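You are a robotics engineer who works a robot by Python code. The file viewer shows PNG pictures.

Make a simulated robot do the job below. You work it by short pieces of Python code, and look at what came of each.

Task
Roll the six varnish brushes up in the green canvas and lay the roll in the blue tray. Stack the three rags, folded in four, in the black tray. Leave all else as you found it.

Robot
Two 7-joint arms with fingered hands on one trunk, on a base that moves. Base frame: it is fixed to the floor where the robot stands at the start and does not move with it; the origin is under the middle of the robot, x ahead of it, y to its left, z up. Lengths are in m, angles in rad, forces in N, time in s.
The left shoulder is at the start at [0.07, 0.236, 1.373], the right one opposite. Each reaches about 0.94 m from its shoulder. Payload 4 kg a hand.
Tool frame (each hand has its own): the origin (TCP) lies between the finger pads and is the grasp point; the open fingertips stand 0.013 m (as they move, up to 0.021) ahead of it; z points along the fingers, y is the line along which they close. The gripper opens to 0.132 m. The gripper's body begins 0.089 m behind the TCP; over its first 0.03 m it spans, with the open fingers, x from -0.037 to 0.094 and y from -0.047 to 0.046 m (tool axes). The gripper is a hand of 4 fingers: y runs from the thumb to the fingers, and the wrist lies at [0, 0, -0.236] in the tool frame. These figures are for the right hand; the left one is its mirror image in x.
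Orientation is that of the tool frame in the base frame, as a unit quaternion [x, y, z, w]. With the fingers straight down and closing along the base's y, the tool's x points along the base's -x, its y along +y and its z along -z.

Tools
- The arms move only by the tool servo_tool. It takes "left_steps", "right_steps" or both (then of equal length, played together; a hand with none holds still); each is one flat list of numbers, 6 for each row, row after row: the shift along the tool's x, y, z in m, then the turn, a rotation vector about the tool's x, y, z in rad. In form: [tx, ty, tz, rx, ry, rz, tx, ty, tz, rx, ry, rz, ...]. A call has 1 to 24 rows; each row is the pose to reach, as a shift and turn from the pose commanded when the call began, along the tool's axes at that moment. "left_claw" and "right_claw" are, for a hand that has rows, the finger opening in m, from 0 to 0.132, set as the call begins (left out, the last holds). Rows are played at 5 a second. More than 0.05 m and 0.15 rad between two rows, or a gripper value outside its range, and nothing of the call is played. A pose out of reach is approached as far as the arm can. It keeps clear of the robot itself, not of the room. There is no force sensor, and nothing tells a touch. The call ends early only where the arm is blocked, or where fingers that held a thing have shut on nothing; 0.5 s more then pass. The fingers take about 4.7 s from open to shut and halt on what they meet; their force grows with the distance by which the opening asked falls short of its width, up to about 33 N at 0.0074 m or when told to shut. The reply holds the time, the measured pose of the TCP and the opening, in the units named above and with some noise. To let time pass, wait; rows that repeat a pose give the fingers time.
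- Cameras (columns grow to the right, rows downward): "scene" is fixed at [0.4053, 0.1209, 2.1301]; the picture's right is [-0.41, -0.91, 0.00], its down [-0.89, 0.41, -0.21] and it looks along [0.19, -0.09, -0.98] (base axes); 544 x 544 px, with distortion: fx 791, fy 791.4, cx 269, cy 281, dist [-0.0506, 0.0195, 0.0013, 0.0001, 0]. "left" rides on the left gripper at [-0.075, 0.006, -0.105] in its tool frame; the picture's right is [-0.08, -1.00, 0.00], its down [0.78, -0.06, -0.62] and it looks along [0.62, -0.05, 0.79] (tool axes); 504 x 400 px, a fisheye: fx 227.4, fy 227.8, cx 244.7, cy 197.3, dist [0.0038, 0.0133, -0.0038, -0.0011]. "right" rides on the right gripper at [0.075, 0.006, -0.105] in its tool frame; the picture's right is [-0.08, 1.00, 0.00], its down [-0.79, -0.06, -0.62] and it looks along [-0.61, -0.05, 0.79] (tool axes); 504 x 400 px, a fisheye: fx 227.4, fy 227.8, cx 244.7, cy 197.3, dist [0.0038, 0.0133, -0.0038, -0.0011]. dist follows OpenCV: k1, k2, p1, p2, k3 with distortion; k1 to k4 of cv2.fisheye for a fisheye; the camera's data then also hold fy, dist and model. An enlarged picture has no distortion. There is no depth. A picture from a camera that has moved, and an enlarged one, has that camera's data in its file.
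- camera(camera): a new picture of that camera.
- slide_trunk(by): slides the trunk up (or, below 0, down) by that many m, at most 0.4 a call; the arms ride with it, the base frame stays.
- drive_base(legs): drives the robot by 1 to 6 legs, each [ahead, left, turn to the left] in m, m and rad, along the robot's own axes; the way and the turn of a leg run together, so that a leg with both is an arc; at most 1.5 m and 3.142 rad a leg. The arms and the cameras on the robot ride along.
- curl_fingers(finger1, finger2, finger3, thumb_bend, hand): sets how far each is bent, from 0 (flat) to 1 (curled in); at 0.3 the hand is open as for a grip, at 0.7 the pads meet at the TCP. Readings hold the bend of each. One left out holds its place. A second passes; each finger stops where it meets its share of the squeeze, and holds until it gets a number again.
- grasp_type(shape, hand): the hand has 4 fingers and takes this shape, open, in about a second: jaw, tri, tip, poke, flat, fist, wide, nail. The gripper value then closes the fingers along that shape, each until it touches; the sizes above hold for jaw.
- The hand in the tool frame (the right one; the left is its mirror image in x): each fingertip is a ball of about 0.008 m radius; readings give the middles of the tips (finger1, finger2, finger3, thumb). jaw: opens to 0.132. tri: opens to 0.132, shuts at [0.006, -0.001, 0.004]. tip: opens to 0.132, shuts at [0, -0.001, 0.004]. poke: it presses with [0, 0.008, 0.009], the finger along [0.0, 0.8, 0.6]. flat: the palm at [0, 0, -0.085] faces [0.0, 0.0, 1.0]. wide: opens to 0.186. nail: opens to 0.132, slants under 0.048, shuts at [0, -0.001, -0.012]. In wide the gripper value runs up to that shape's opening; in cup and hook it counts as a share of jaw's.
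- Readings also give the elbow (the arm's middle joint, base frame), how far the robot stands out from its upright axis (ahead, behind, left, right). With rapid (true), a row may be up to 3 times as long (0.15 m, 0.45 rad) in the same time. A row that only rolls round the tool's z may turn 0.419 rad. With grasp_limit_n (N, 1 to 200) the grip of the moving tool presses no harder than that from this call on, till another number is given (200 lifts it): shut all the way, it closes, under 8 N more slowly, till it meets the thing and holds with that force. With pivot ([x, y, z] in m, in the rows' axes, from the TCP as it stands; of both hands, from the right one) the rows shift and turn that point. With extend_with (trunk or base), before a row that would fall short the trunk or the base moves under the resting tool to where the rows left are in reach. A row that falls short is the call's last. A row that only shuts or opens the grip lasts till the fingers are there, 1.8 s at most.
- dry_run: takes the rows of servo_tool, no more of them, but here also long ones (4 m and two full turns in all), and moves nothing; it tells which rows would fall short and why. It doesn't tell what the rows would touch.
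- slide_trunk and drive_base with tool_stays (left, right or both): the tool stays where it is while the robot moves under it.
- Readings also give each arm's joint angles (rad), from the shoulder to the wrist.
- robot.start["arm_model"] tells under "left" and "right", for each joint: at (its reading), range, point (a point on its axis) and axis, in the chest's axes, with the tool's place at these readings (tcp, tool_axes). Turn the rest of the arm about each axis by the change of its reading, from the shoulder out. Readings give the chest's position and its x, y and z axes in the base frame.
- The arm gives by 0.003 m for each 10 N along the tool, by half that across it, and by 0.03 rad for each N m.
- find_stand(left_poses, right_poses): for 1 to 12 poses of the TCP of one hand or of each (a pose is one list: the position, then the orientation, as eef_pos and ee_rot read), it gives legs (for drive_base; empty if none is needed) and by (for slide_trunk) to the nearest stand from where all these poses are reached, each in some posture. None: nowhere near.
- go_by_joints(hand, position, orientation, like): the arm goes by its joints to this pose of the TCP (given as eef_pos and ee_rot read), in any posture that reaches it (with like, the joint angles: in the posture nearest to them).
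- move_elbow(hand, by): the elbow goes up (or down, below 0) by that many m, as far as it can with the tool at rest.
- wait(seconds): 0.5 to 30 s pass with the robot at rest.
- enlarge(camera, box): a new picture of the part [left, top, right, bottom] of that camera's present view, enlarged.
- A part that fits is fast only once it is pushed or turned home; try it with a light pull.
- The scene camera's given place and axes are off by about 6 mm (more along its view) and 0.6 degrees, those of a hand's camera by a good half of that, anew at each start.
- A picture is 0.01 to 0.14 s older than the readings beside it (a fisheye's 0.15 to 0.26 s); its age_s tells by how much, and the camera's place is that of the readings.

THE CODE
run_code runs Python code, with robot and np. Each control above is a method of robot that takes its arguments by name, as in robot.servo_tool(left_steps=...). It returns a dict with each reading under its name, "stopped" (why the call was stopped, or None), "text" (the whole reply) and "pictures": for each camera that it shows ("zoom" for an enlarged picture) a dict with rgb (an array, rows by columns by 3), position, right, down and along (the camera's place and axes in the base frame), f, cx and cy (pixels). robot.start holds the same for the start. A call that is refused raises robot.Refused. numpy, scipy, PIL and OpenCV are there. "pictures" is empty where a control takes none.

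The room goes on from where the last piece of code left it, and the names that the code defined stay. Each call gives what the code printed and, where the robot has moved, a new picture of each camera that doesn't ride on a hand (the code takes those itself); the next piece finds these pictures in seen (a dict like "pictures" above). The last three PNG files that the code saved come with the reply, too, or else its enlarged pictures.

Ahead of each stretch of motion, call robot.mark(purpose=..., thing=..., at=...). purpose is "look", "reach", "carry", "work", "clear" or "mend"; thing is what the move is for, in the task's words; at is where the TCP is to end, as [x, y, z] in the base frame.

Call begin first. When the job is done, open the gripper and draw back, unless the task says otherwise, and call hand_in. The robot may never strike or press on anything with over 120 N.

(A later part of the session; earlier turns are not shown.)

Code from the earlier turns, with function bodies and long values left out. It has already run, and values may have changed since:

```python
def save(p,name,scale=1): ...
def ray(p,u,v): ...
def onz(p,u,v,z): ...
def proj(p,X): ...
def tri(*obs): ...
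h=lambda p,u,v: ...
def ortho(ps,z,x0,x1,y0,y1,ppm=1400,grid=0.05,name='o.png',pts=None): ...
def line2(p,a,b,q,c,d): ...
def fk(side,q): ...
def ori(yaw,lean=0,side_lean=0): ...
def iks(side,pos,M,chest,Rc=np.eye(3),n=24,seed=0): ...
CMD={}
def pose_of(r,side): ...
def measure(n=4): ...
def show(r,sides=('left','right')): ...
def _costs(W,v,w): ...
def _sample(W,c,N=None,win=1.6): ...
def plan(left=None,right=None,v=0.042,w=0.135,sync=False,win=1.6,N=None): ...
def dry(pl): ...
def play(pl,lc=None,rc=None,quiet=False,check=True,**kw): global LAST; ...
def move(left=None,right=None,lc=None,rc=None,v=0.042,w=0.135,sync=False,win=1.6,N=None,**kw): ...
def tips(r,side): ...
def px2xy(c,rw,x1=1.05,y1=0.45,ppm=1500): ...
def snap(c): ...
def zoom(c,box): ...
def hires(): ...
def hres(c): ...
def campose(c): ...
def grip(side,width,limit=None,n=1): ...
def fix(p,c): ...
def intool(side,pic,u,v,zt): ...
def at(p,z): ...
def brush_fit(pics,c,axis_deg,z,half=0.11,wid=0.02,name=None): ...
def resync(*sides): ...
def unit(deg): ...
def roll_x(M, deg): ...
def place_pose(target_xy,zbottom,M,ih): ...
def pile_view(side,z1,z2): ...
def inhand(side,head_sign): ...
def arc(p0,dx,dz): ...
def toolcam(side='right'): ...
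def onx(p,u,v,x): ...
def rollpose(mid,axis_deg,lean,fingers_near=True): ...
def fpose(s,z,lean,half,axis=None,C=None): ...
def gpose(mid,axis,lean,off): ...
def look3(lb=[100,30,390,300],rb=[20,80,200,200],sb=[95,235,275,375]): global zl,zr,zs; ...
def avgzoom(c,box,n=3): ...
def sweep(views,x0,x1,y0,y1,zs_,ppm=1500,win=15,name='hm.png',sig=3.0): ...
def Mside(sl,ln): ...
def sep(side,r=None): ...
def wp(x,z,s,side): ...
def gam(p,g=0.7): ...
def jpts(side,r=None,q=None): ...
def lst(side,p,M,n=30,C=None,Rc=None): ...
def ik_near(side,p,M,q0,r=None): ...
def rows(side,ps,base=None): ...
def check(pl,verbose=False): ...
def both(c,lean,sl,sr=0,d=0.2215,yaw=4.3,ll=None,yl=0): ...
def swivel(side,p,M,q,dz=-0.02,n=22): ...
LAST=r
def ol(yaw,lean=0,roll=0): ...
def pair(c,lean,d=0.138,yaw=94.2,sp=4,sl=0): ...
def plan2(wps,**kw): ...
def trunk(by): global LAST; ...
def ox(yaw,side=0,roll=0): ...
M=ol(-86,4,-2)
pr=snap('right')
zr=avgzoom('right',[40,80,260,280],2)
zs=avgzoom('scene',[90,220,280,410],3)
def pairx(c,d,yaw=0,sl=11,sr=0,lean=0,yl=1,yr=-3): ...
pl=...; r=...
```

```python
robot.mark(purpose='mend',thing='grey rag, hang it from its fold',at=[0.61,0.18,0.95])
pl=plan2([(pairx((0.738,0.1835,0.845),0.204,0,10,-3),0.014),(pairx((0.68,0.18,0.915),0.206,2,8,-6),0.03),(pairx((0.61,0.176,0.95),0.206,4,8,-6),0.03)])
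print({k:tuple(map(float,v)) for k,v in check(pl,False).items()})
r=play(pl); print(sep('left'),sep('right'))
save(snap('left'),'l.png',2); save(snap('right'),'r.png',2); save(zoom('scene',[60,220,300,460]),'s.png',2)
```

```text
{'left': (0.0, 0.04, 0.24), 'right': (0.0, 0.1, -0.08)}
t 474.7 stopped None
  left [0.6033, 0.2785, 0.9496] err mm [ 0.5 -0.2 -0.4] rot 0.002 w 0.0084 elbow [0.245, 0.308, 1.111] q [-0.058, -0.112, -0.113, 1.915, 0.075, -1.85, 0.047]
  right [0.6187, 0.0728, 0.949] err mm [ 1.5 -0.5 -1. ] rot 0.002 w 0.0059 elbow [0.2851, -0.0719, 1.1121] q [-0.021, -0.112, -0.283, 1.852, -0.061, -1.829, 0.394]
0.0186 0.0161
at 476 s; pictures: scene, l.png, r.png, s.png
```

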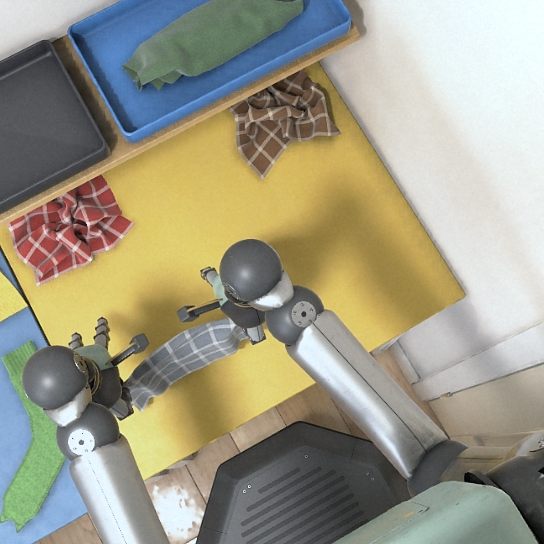

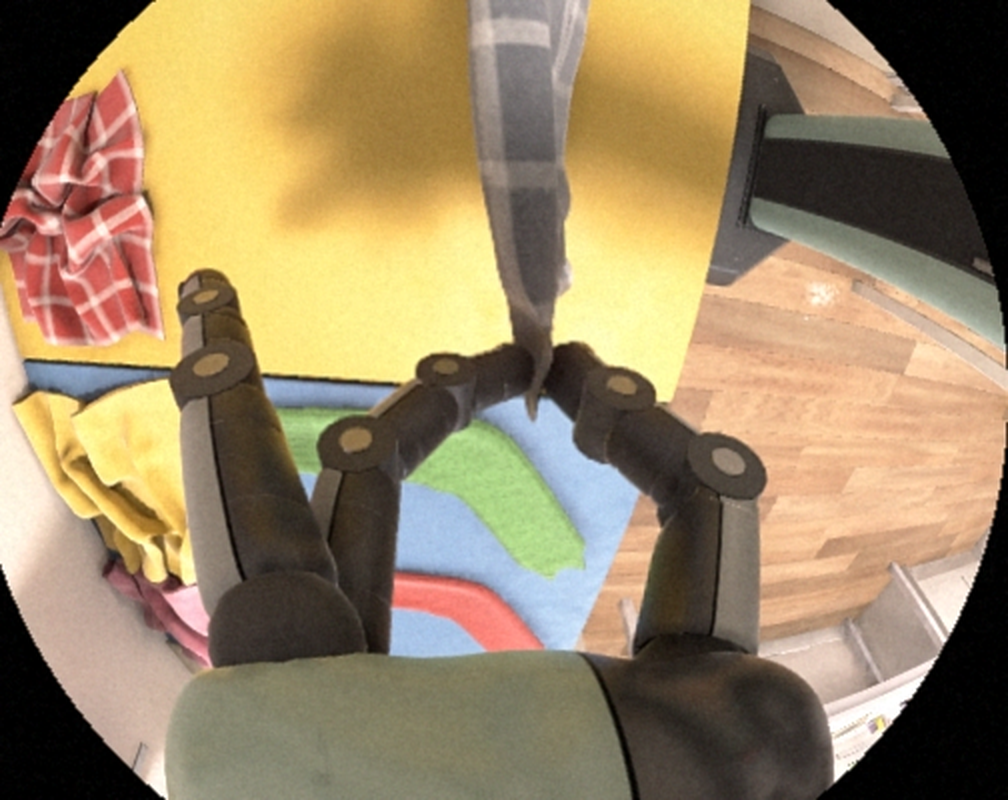

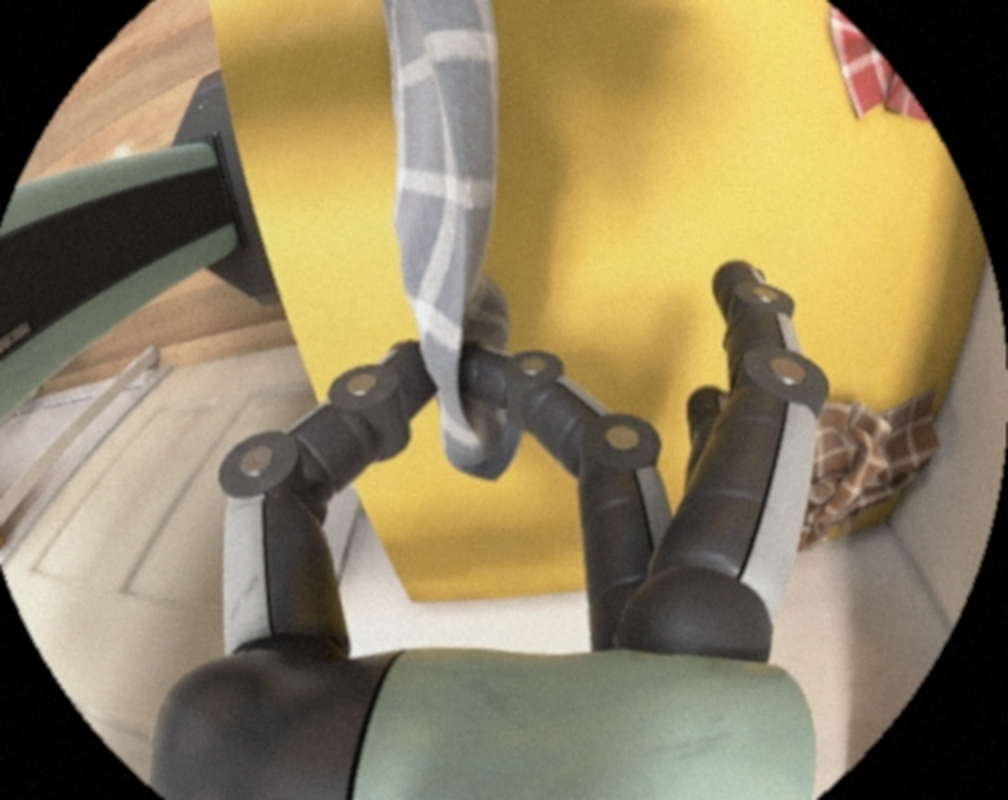

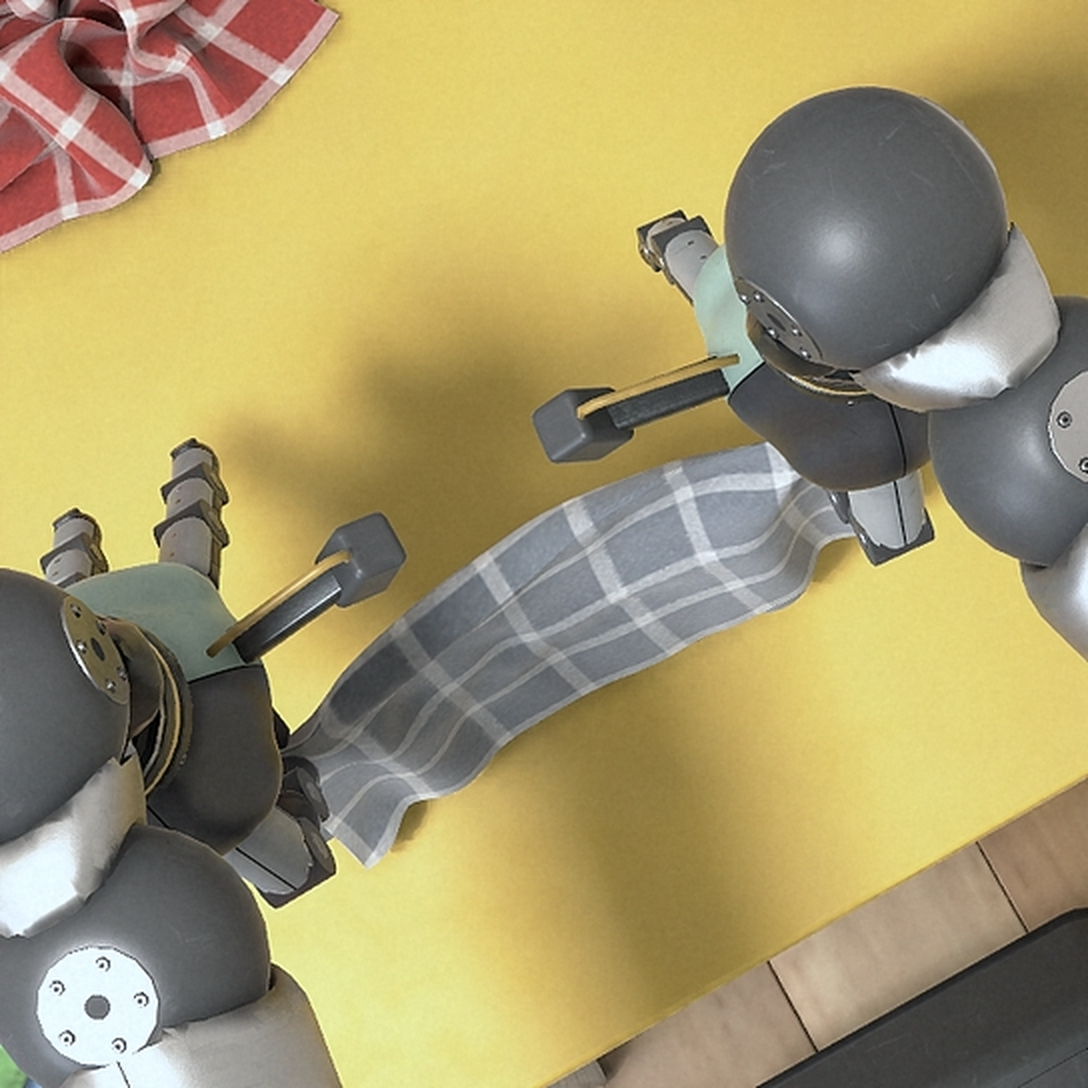

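```python
robot.mark(purpose='work',thing='grey rag, lay it down folded in two',at=[0.735,0.18,0.826])
pl=plan2([(pairx((0.612,0.176,0.934),0.207,4,8,-6),0.016),(pairx((0.672,0.18,0.906),0.207,4,8,-6,3),0.026),(pairx((0.715,0.183,0.866),0.207,4,8,-6,8),0.022),(pairx((0.738,0.185,0.828),0.207,4,8,-6,12),0.016)])
print({k:tuple(map(float,v)) for k,v in check(pl,False).items()})
r=play(pl); print(sep('left'),sep('right'))
zs=avgzoom('scene',[80,220,280,420],3); ortho([snap('scene'),zs],0.805,0.56,0.80,0.0,0.35,ppm=3000,grid=0.02,name='o.png')
save(snap('left'),'l.png',2); save(snap('right'),'r.png',2)
```

```text
{'left': (0.0, 0.17, 0.3), 'right': (0.0, 0.19, -0.07)}
t 479.0 stopped None
  left [0.7305, 0.2882, 0.8282] err mm [-0.3 -0.   0.2] rot 0.002 w 0.0081 elbow [0.3218, 0.3051, 1.1231] q [0.164, -0.148, 0.0, 1.311, 0.044, -1.262, -0.007]
  right [0.7464, 0.0808, 0.8277] err mm [ 1.2 -1.  -0.3] rot 0.003 w 0.0056 elbow [0.366, -0.075, 1.1259] q [0.213, -0.084, -0.283, 1.244, -0.024, -1.236, 0.384]
0.0176 0.0161
at 479 s; pictures: scene, o.png, l.png, r.png
```

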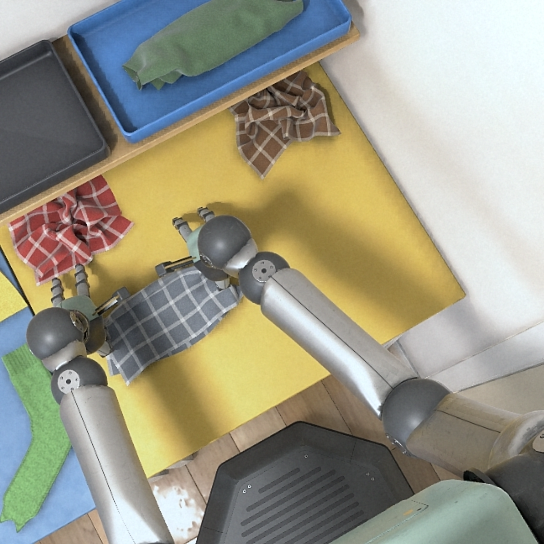

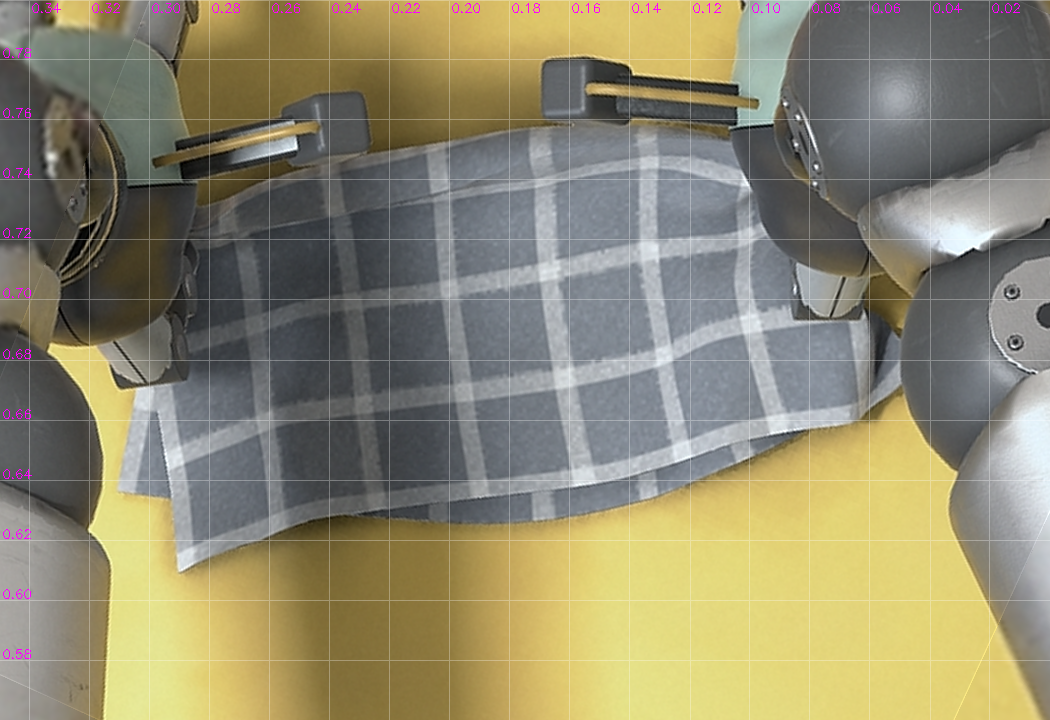

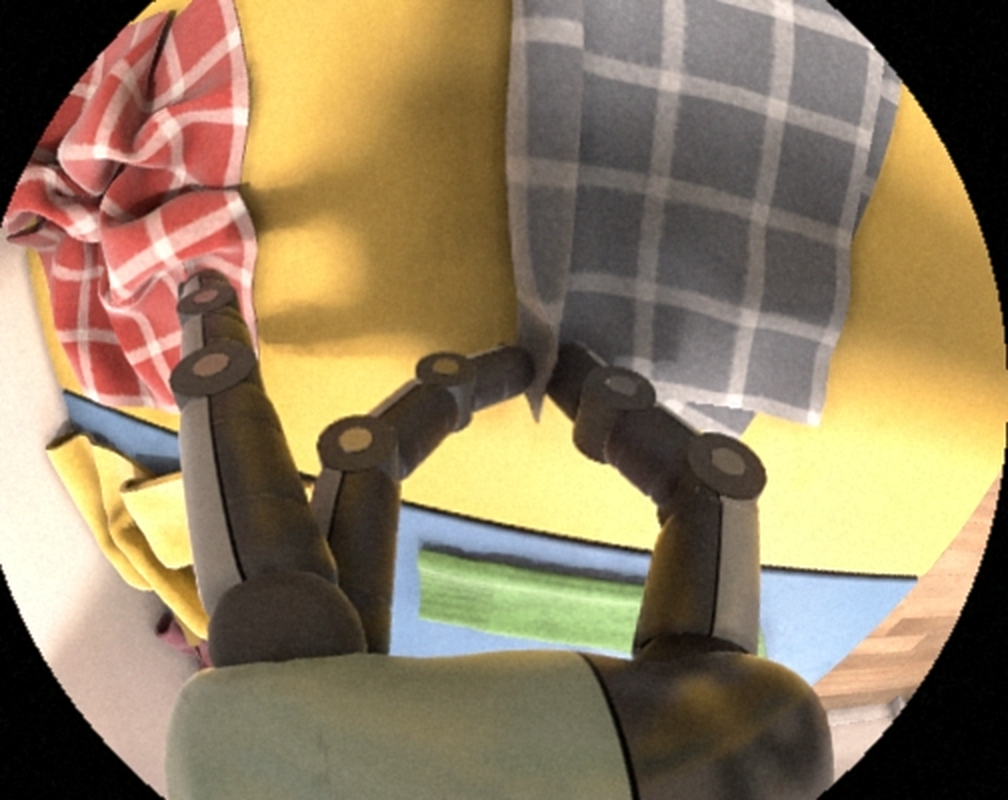

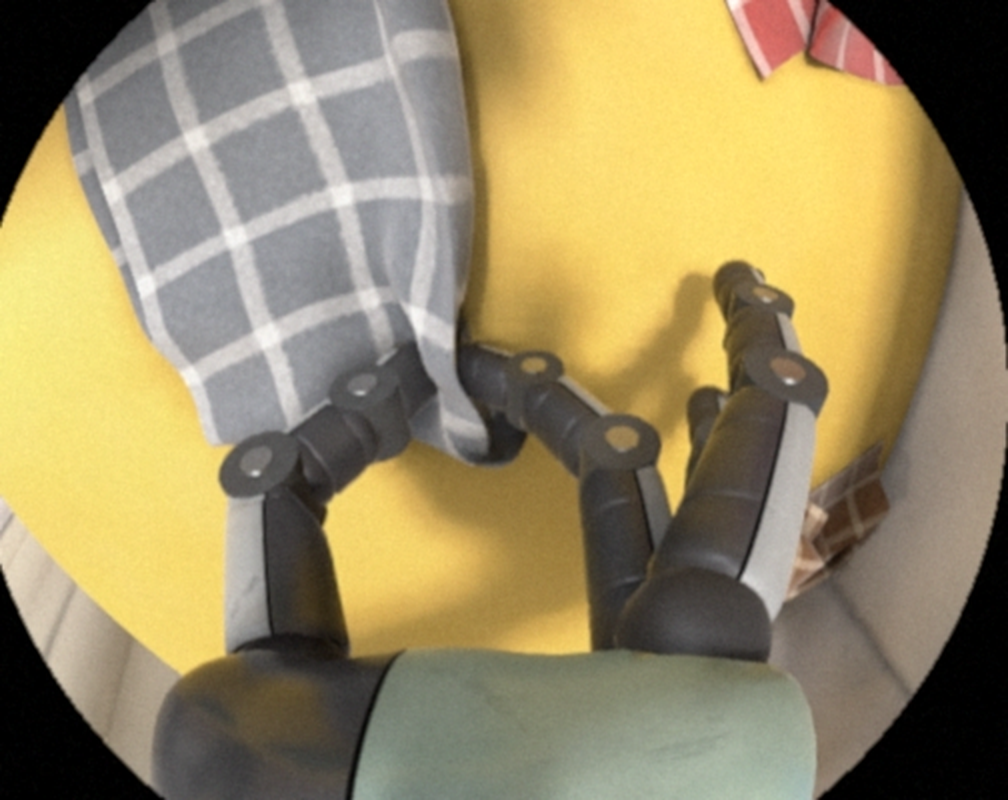

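```python
robot.mark(purpose='clear',thing='grey rag, folded in two',at=[0.70,0.18,0.91])
pl=plan(left=[((0.730,0.288,0.830),None,0.001,3),((0.728,0.290,0.86),None,0.012),((0.70,0.27,0.915),ol(70,4),0.03)],
        right=[((0.745,0.082,0.830),None,0.001,3),((0.743,0.078,0.86),None,0.012),((0.72,-0.02,0.915),ol(-60,6),0.03)])
print({k:tuple(map(float,v)) for k,v in check(pl,False).items()})
r=play(pl,lc=0.05,rc=0.04)
zs=avgzoom('scene',[80,220,280,420],3); ortho([snap('scene'),zs],0.805,0.56,0.80,0.0,0.35,ppm=3000,grid=0.02,name='o.png')
save(snap('left'),'l.png',2); pr=snap('right'); save(pr,'r.png',2)
```

```text
{'left': (0.0, 0.25, 0.3), 'right': (0.0, 0.32, -0.1)}
t 483.3 stopped None
  left [0.7002, 0.269, 0.9145] err mm [ 0.2 -1.  -0.5] rot 0.004 w 0.0507 elbow [0.3462, 0.337, 1.1281] q [0.25, -0.024, -0.421, 1.484, 0.771, -1.684, 0.801]
  right [0.721, -0.0208, 0.9143] err mm [ 1.  -0.8 -0.7] rot 0.002 w 0.0403 elbow [0.3501, -0.0998, 1.1189] q [0.157, -0.023, -0.211, 1.592, 0.452, -1.651, 0.885]
at 483 s; pictures: scene, o.png, l.png, r.png
```

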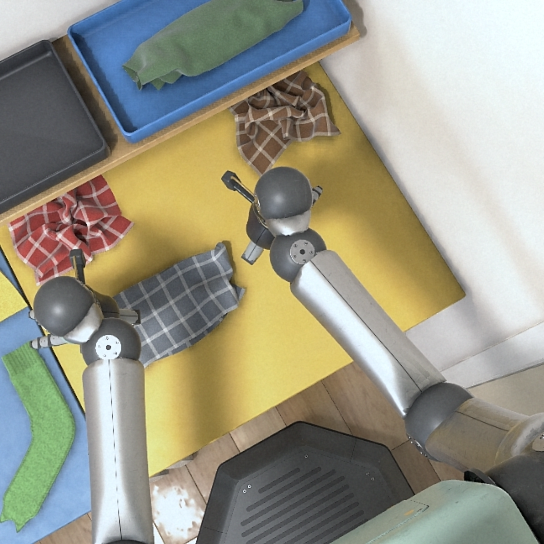

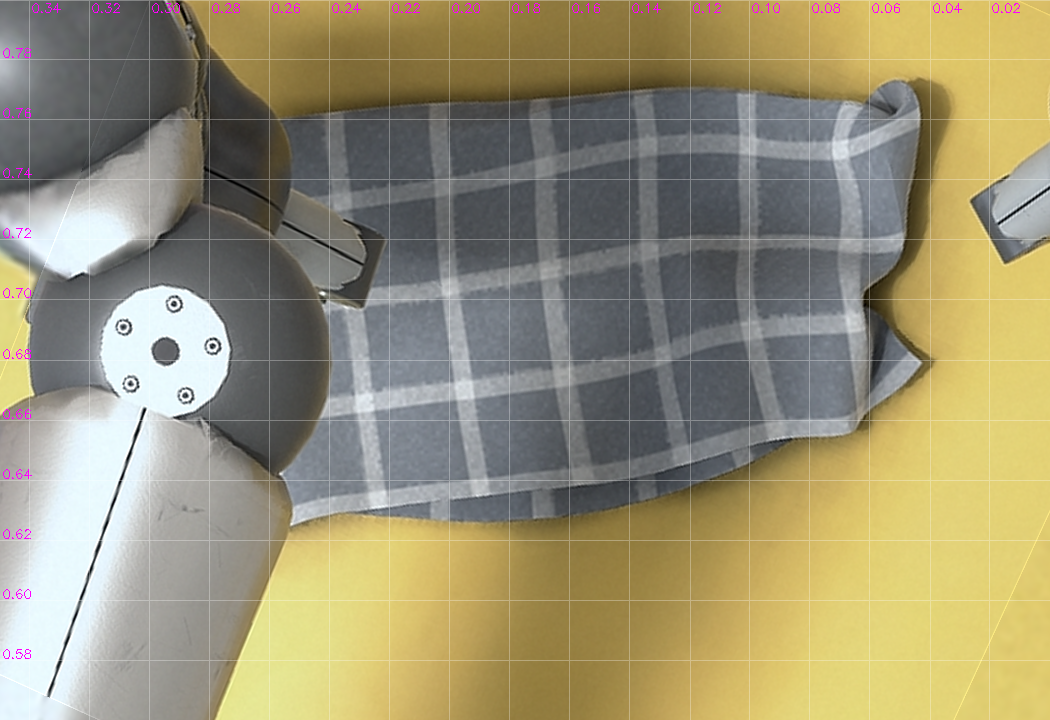

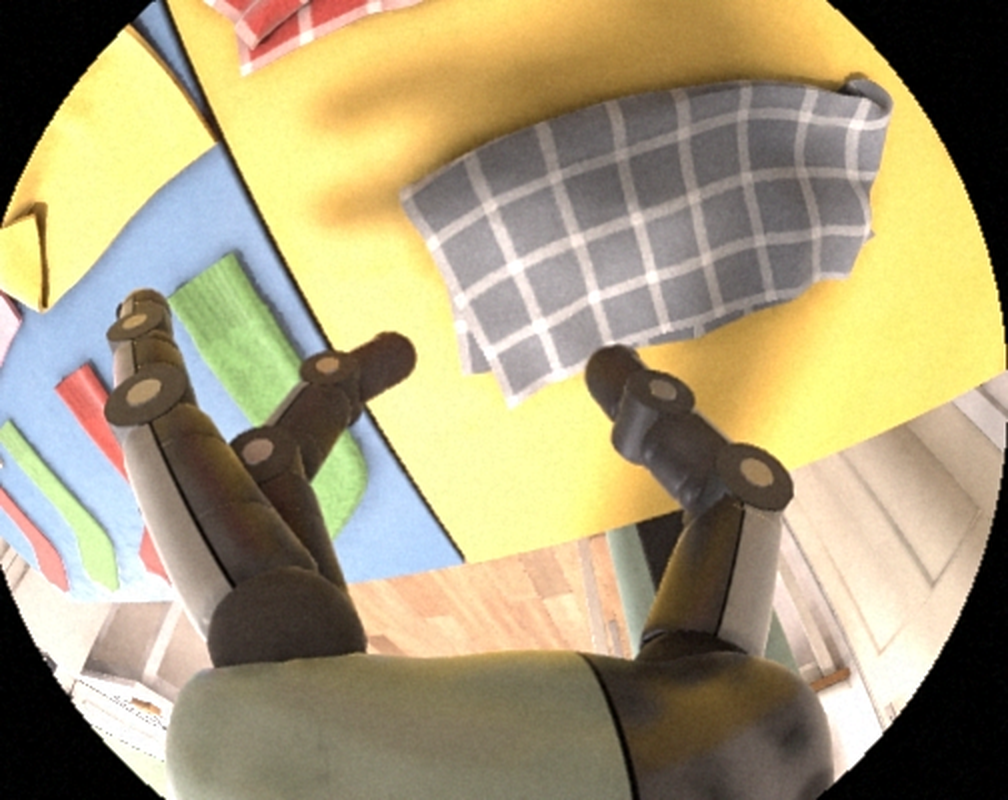

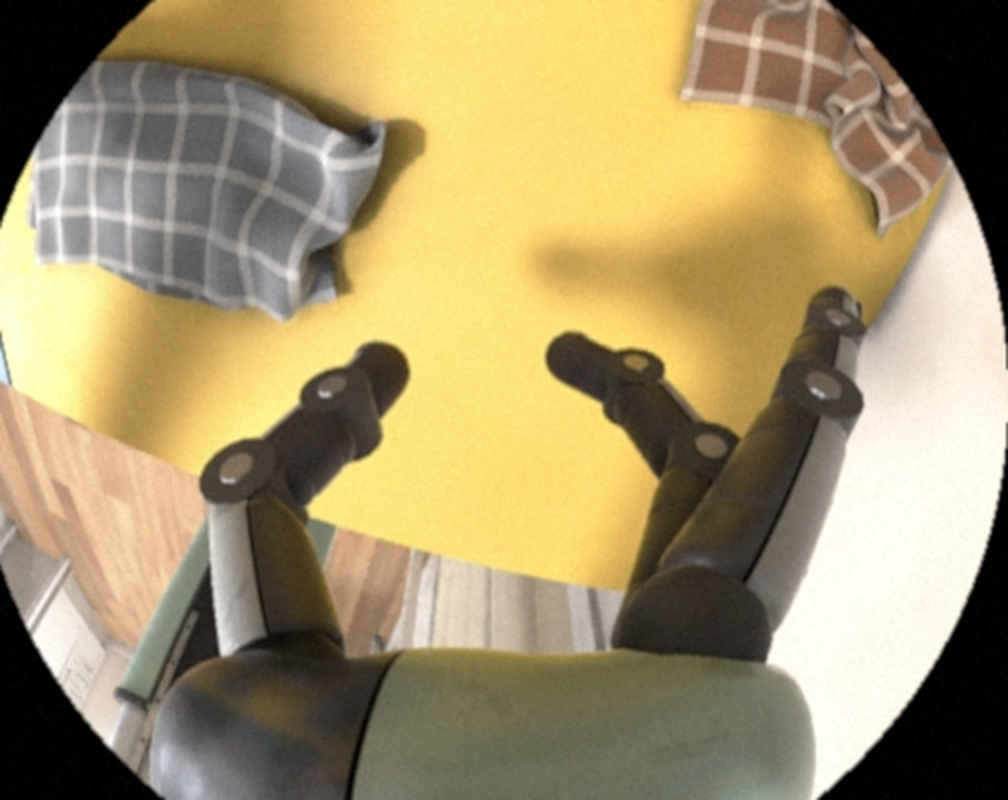

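```python
zr=avgzoom('right',[105,50,225,170],3); save(gam(zr,0.8),'r.png',2)
zs=avgzoom('scene',[185,230,275,320],3); save(zs,'s.png',2)
```

```text
at 483 s; pictures: r.png, s.png
```

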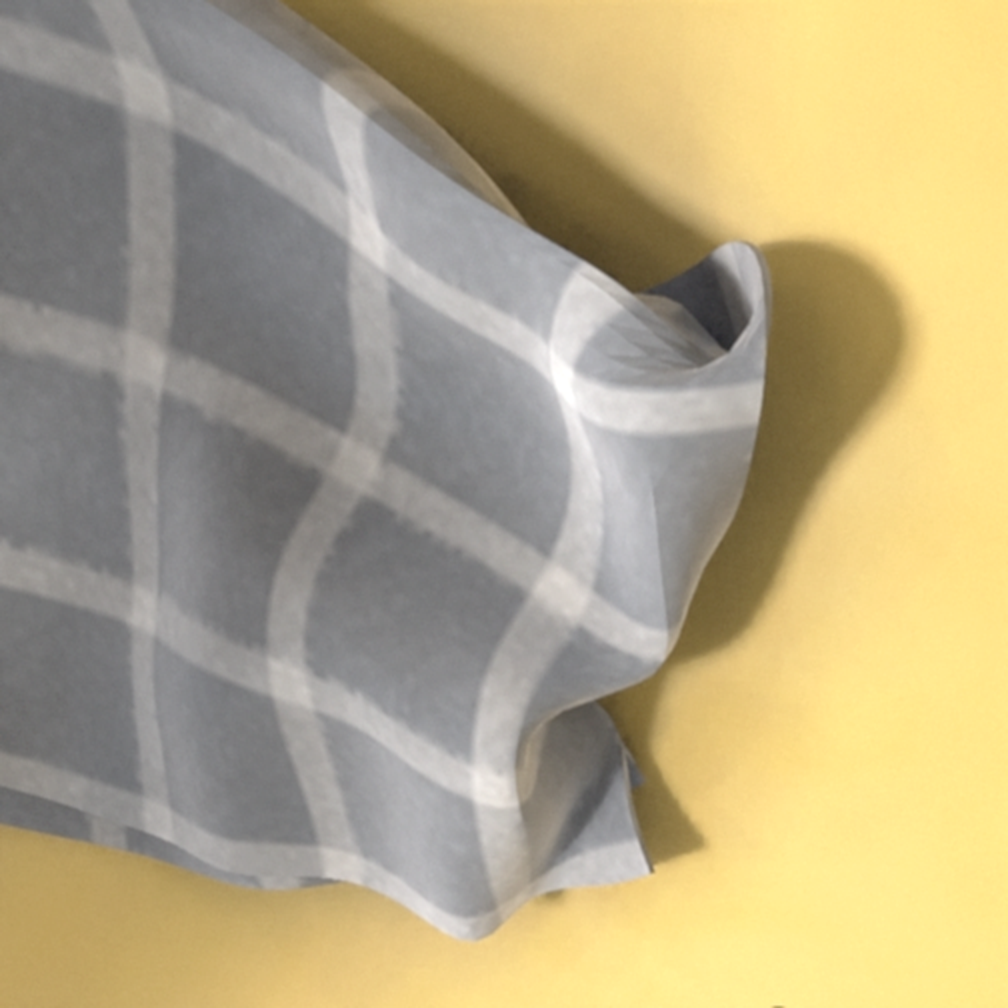

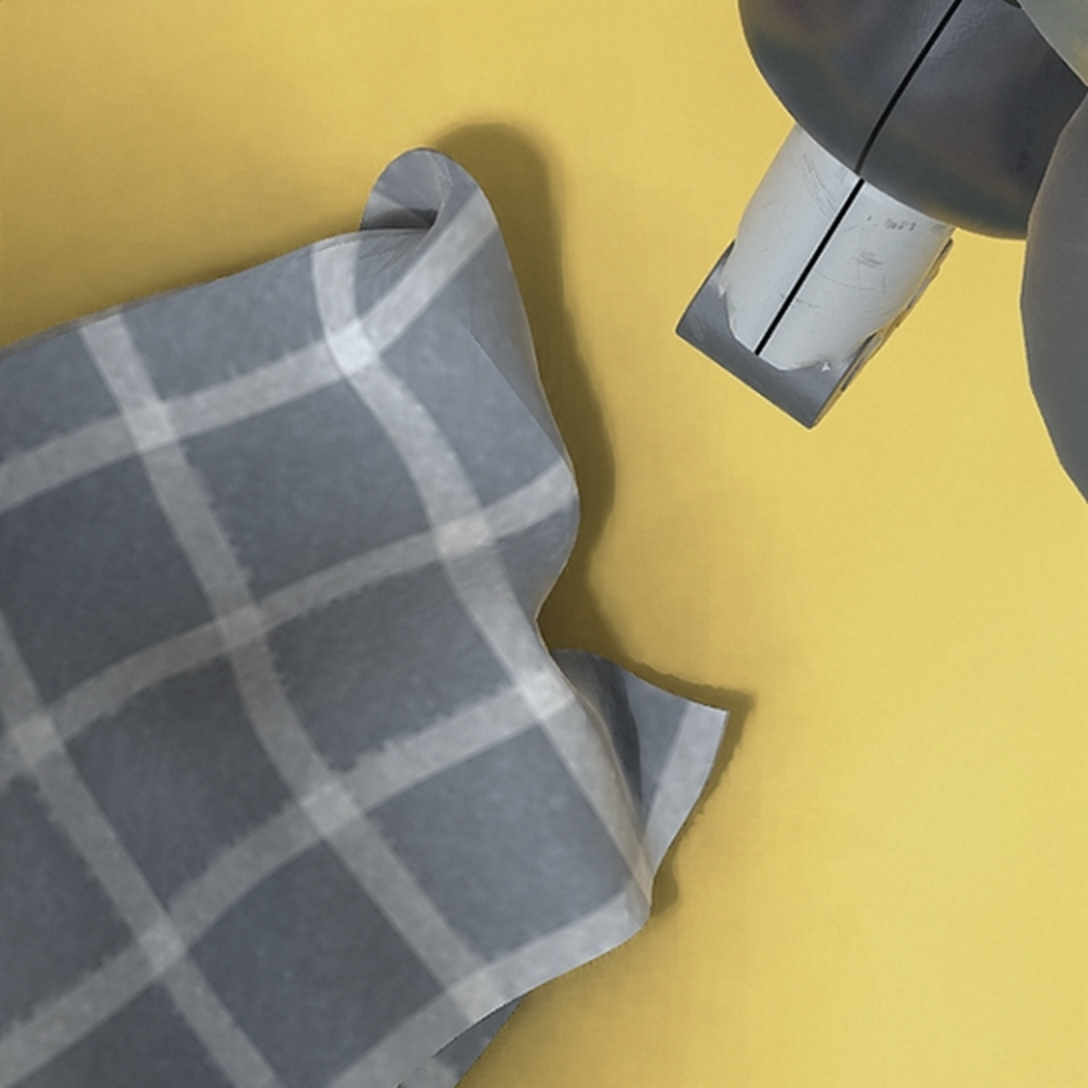

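```python
pl_=snap('left')
ortho(pl_,0.808,0.58,0.80,0.02,0.34,ppm=3000,grid=0.02,name='o.png',pts=[(0.718,0.170)])
robot.mark(purpose='reach',thing='grey rag, middle of the strip',at=[0.718,0.170,0.812])
pl=plan(left=[((0.716,0.185,0.885),ol(95,4,0.5)),((0.718,0.170,0.85),ol(97,4,0.5),0.02),((0.718,0.170,0.812),ol(97,4,0.5),0.012)])
print({k:tuple(map(float,v)) for k,v in check(pl,False).items()})
```

```text
{'left': (0.0, 0.05, 0.23)}
at 483 s; pictures: o.png
```

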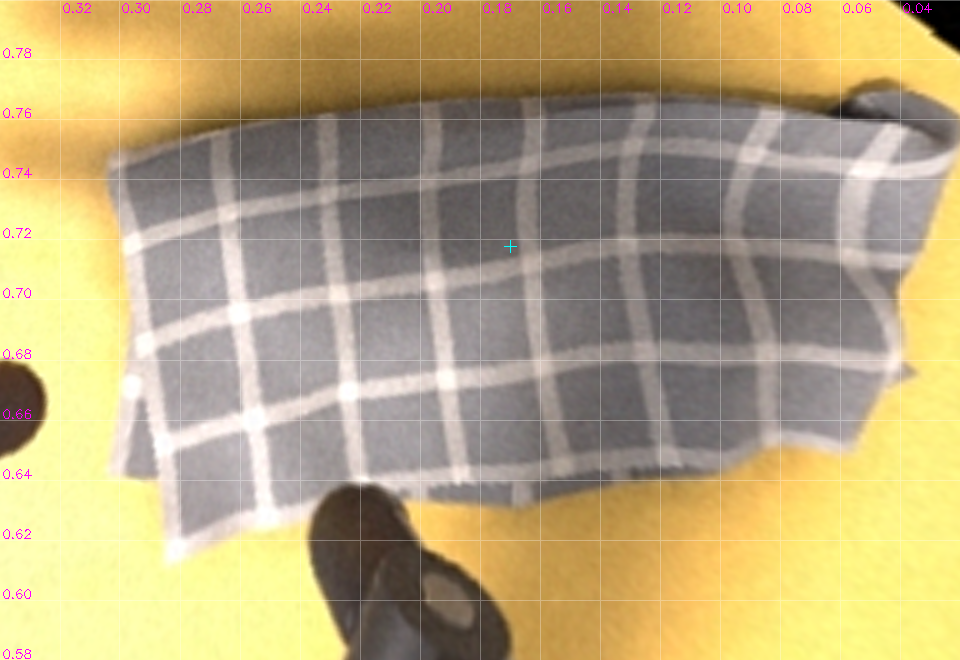

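```python
pl=plan(left=[((0.716,0.182,0.885),ol(95,4,0.5)),((0.718,0.167,0.85),ol(97,4,0.5),0.02),((0.718,0.167,0.812),ol(97,4,0.5),0.012)])
r=play(pl,lc=0.064); print(tips(r,'left').round(3))
save(snap('left'),'l0.png',2)
r=play({'left':[CMD['left']]*10},lc=0.0,check=False)
print(sep('left'),r['left_bend'],tips(r,'left').round(3))
save(snap('left'),'l.png',2); save(zoom('right',[0,0,240,240]),'r.png',2)
```

```text
t 486.8 stopped None
  left [0.7191, 0.1663, 0.8145] err mm [ 1.1 -0.7  2.5] rot 0.006 w 0.0638 elbow [0.3789, 0.3001, 1.146] q [0.351, -0.133, -0.463, 1.023, -0.037, -1.326, 2.136]
[[0.729 0.271 0.828]
 [0.714 0.207 0.809]
 [0.683 0.266 0.824]
 [0.724 0.126 0.812]]
t 492.5 stopped None
  left [0.7196, 0.1664, 0.8145] err mm [ 1.6 -0.6  2.5] rot 0.005 w 0.0039 elbow [0.379, 0.3009, 1.145] q [0.349, -0.133, -0.456, 1.026, -0.04, -1.325, 2.133]
0.0195 [0.27, 0.64, 0.24, 0.7] [[0.732 0.246 0.812]
 [0.717 0.184 0.81 ]
 [0.687 0.244 0.809]
 [0.721 0.165 0.812]]
at 493 s; pictures: scene, l0.png, l.png, r.png
```

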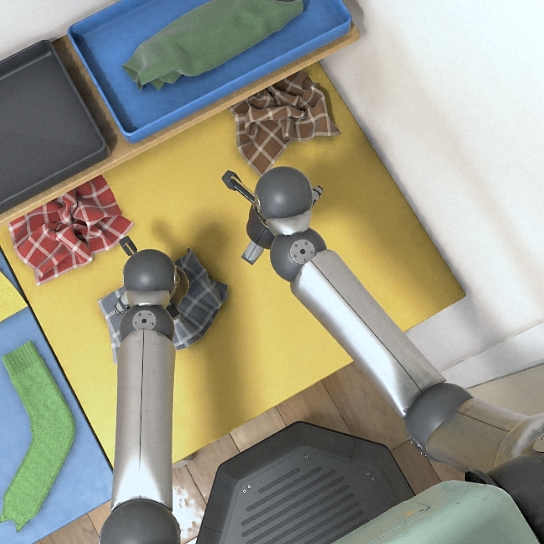

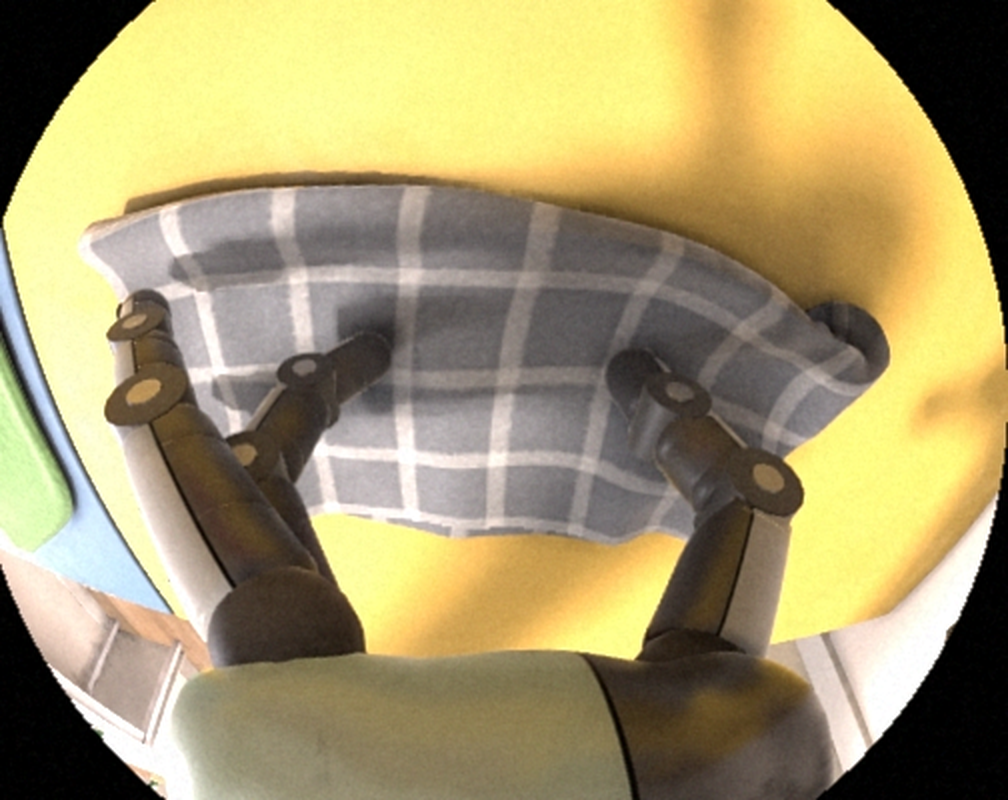

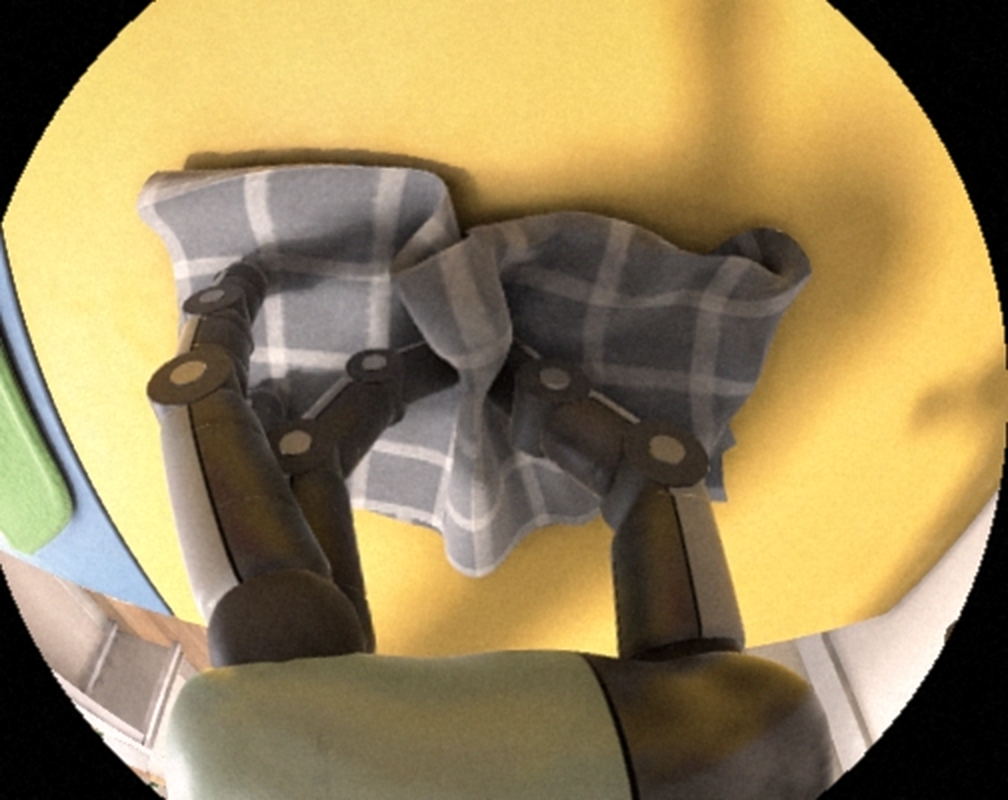

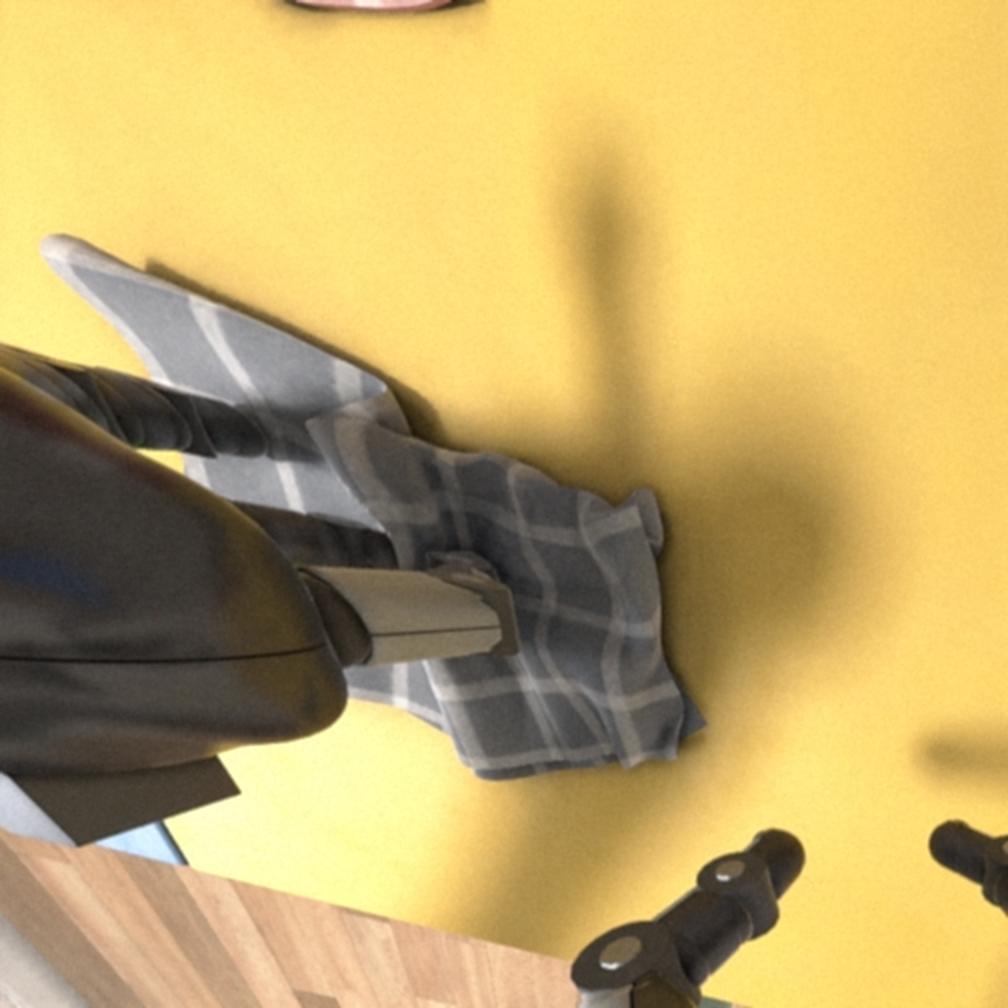

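```python
robot.mark(purpose='carry',thing='grey rag, folded in four',at=[0.715,0.18,0.985])
pl=plan(left=[((0.718,0.167,0.85),None,0.012),((0.716,0.172,0.93),ol(95,8,0),0.025),((0.715,0.18,0.985),ol(85,14,0),0.025)])
r=play(pl); print(sep('left'))
save(snap('left'),'l.png',2); save(snap('right'),'r.png',2); save(zoom('scene',[60,200,280,420]),'s.png',2)
```

```text
t 495.2 stopped None
  left [0.7147, 0.1798, 0.9852] err mm [-0.3 -0.2  0.2] rot 0.003 w 0.0036 elbow [0.3381, 0.329, 1.126] q [0.225, -0.04, -0.469, 1.695, -0.086, -1.681, 1.967]
0.0195
at 496 s; pictures: scene, l.png, r.png, s.png
```

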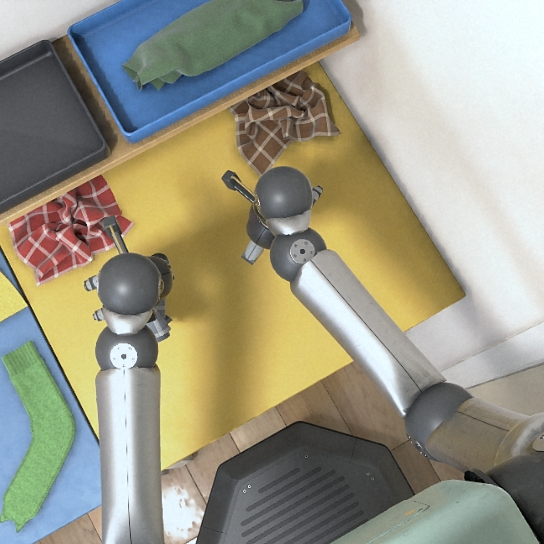

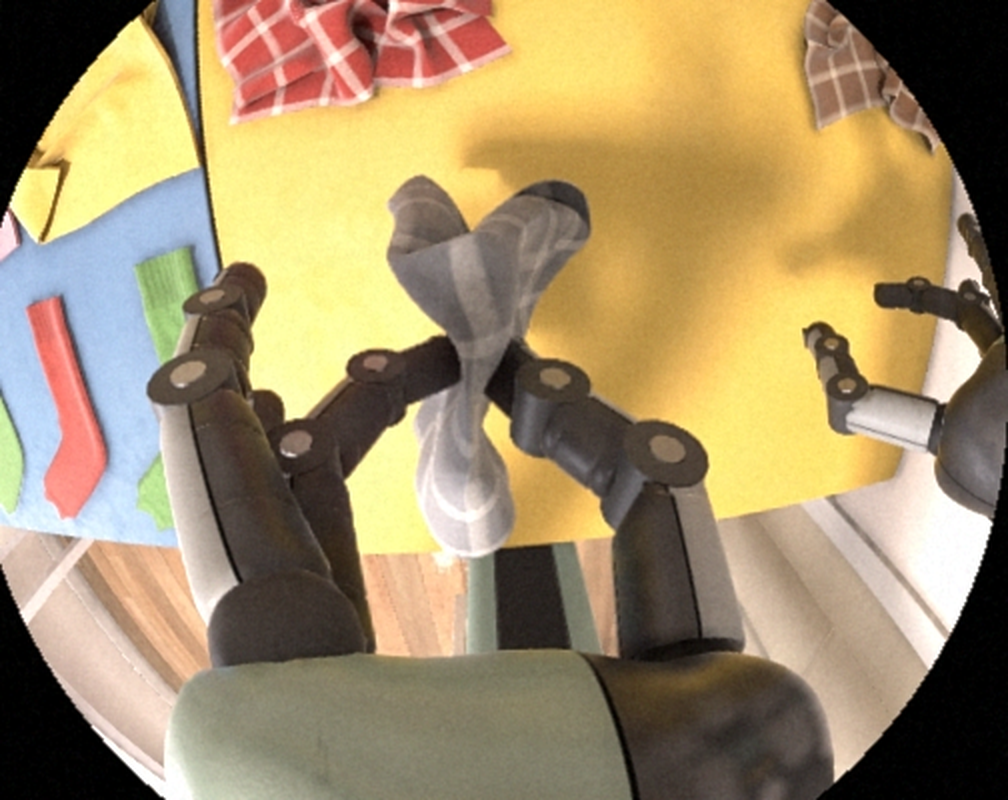

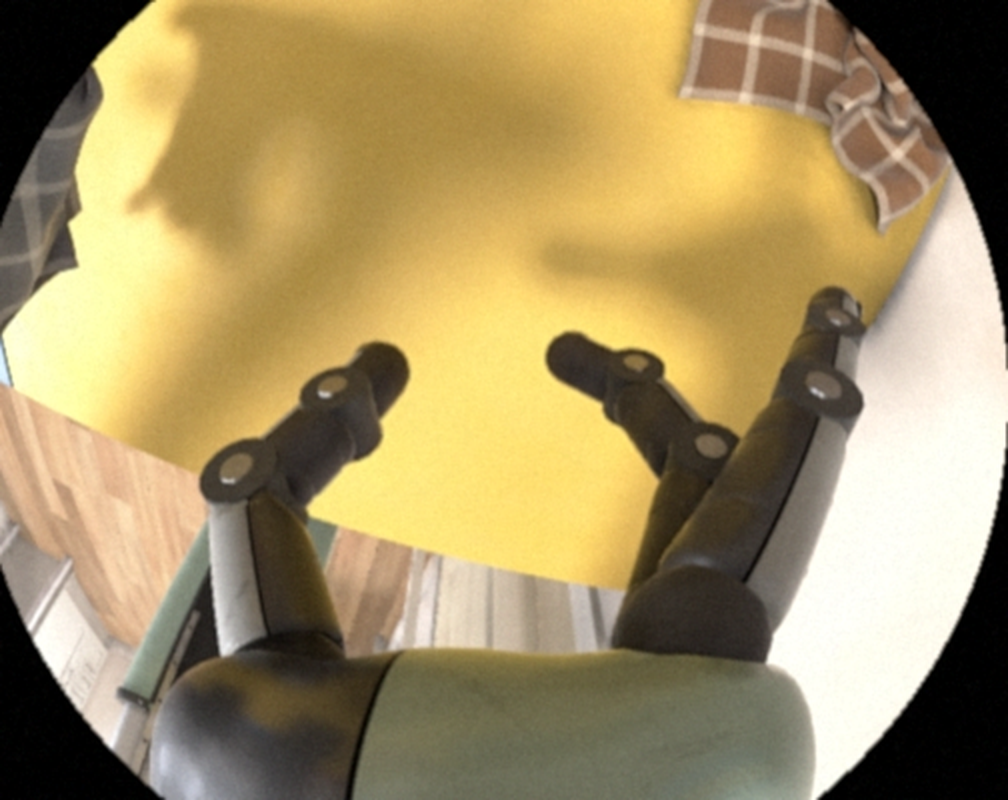

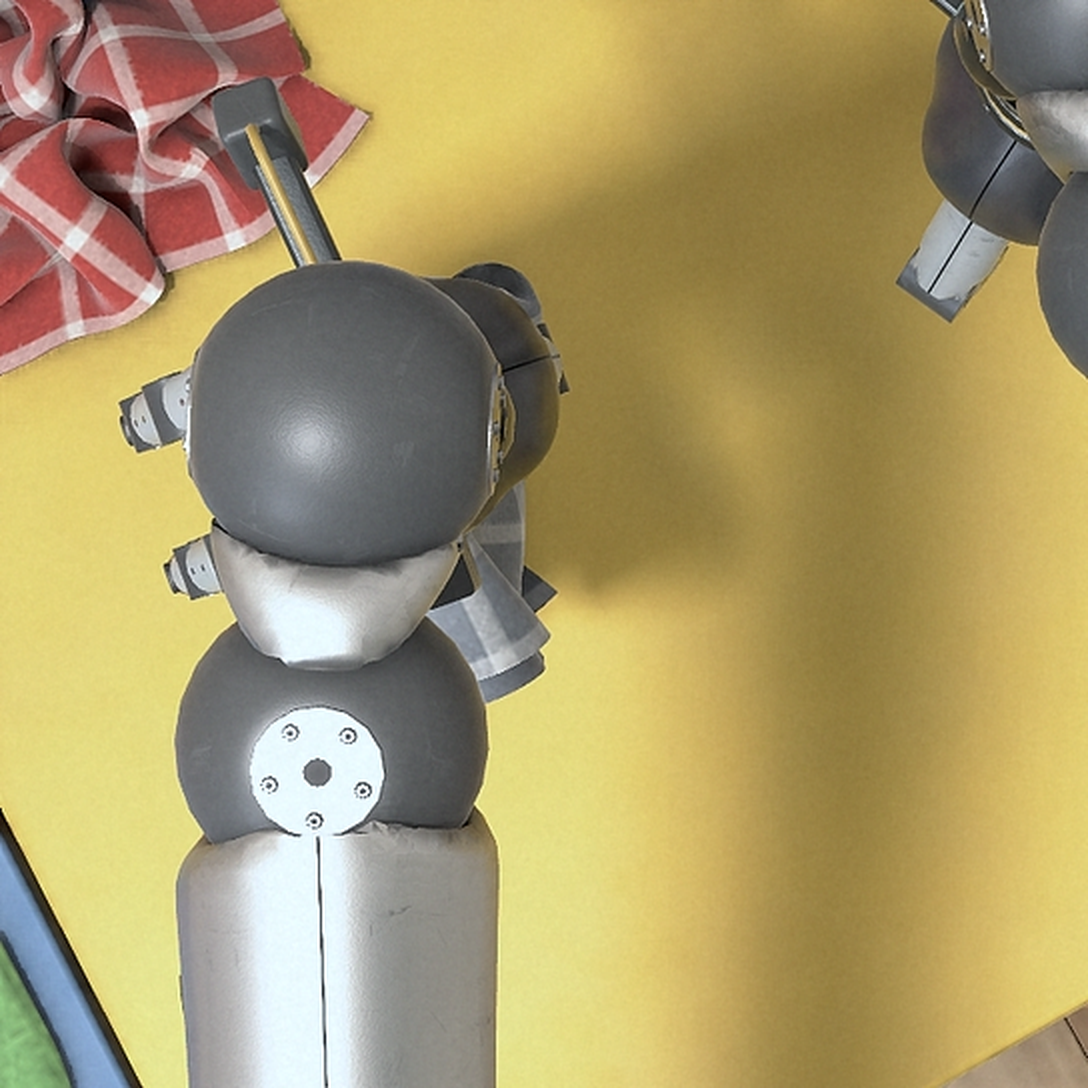

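```python
pl=plan(left=[((0.715,0.20,1.07),ori(58,28)),((0.725,0.22,1.18),ori(28,42)),((0.77,0.228,1.28),ori(8,48)),((0.87,0.236,1.295),ori(4.2,48)),((0.955,0.242,1.265),ori(4.2,48),0.03)])
print(len(pl['left'])); print(check(pl,True)); print(dry(pl))
```

```text
19
left [0.715 0.181 0.991] [ 0.23 -0.03 -0.47  1.7  -0.1  -1.68  1.95] [0.34 0.33 1.13] 0.0
left [0.715 0.19  1.028] [ 0.24  0.04 -0.53  1.83 -0.18 -1.7   1.88] [0.34 0.36 1.13] 0.0
left [0.715 0.2   1.069] [ 0.25  0.1  -0.55  1.96 -0.27 -1.71  1.77] [0.34 0.38 1.13] 0.0
left [0.719 0.209 1.117] [ 0.28  0.14 -0.55  2.07 -0.36 -1.75  1.63] [0.35 0.39 1.13] 0.0
left [0.724 0.217 1.166] [ 0.3   0.14 -0.51  2.16 -0.43 -1.77  1.44] [0.36 0.39 1.14] 0.0
left [0.747 0.224 1.23 ] [ 0.39  0.06 -0.43  2.18 -0.49 -1.82  1.14] [0.39 0.37 1.15] 0.0
left [0.793 0.23  1.282] [ 0.52 -0.03 -0.34  2.08 -0.54 -1.82  0.89] [0.43 0.34 1.17] 0.0
left [0.868 0.236 1.292] [ 0.68 -0.02 -0.32  1.82 -0.54 -1.69  0.85] [0.47 0.35 1.21] 0.0
left [0.924 0.24  1.276] [ 0.79  0.04 -0.37  1.6  -0.5  -1.53  0.87] [0.5  0.37 1.23] 0.0
left [0.955 0.242 1.265] [ 0.85  0.06 -0.42  1.46 -0.46 -1.43  0.88] [0.51 0.38 1.25] 0.0
left [0.955 0.242 1.265] [ 0.85  0.06 -0.42  1.46 -0.46 -1.43  0.88] [0.51 0.38 1.25] 0.0
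{'left': (np.float64(0.0), np.float64(0.19), np.float64(0.33))}
every row is in reach
left fingertips at the last pose, as now bent (base frame): [[1.01, 0.224, 1.321], [0.969, 0.244, 1.276], [1.008, 0.27, 1.323], [0.956, 0.243, 1.263]]
at 496 s; pictures: scene
```

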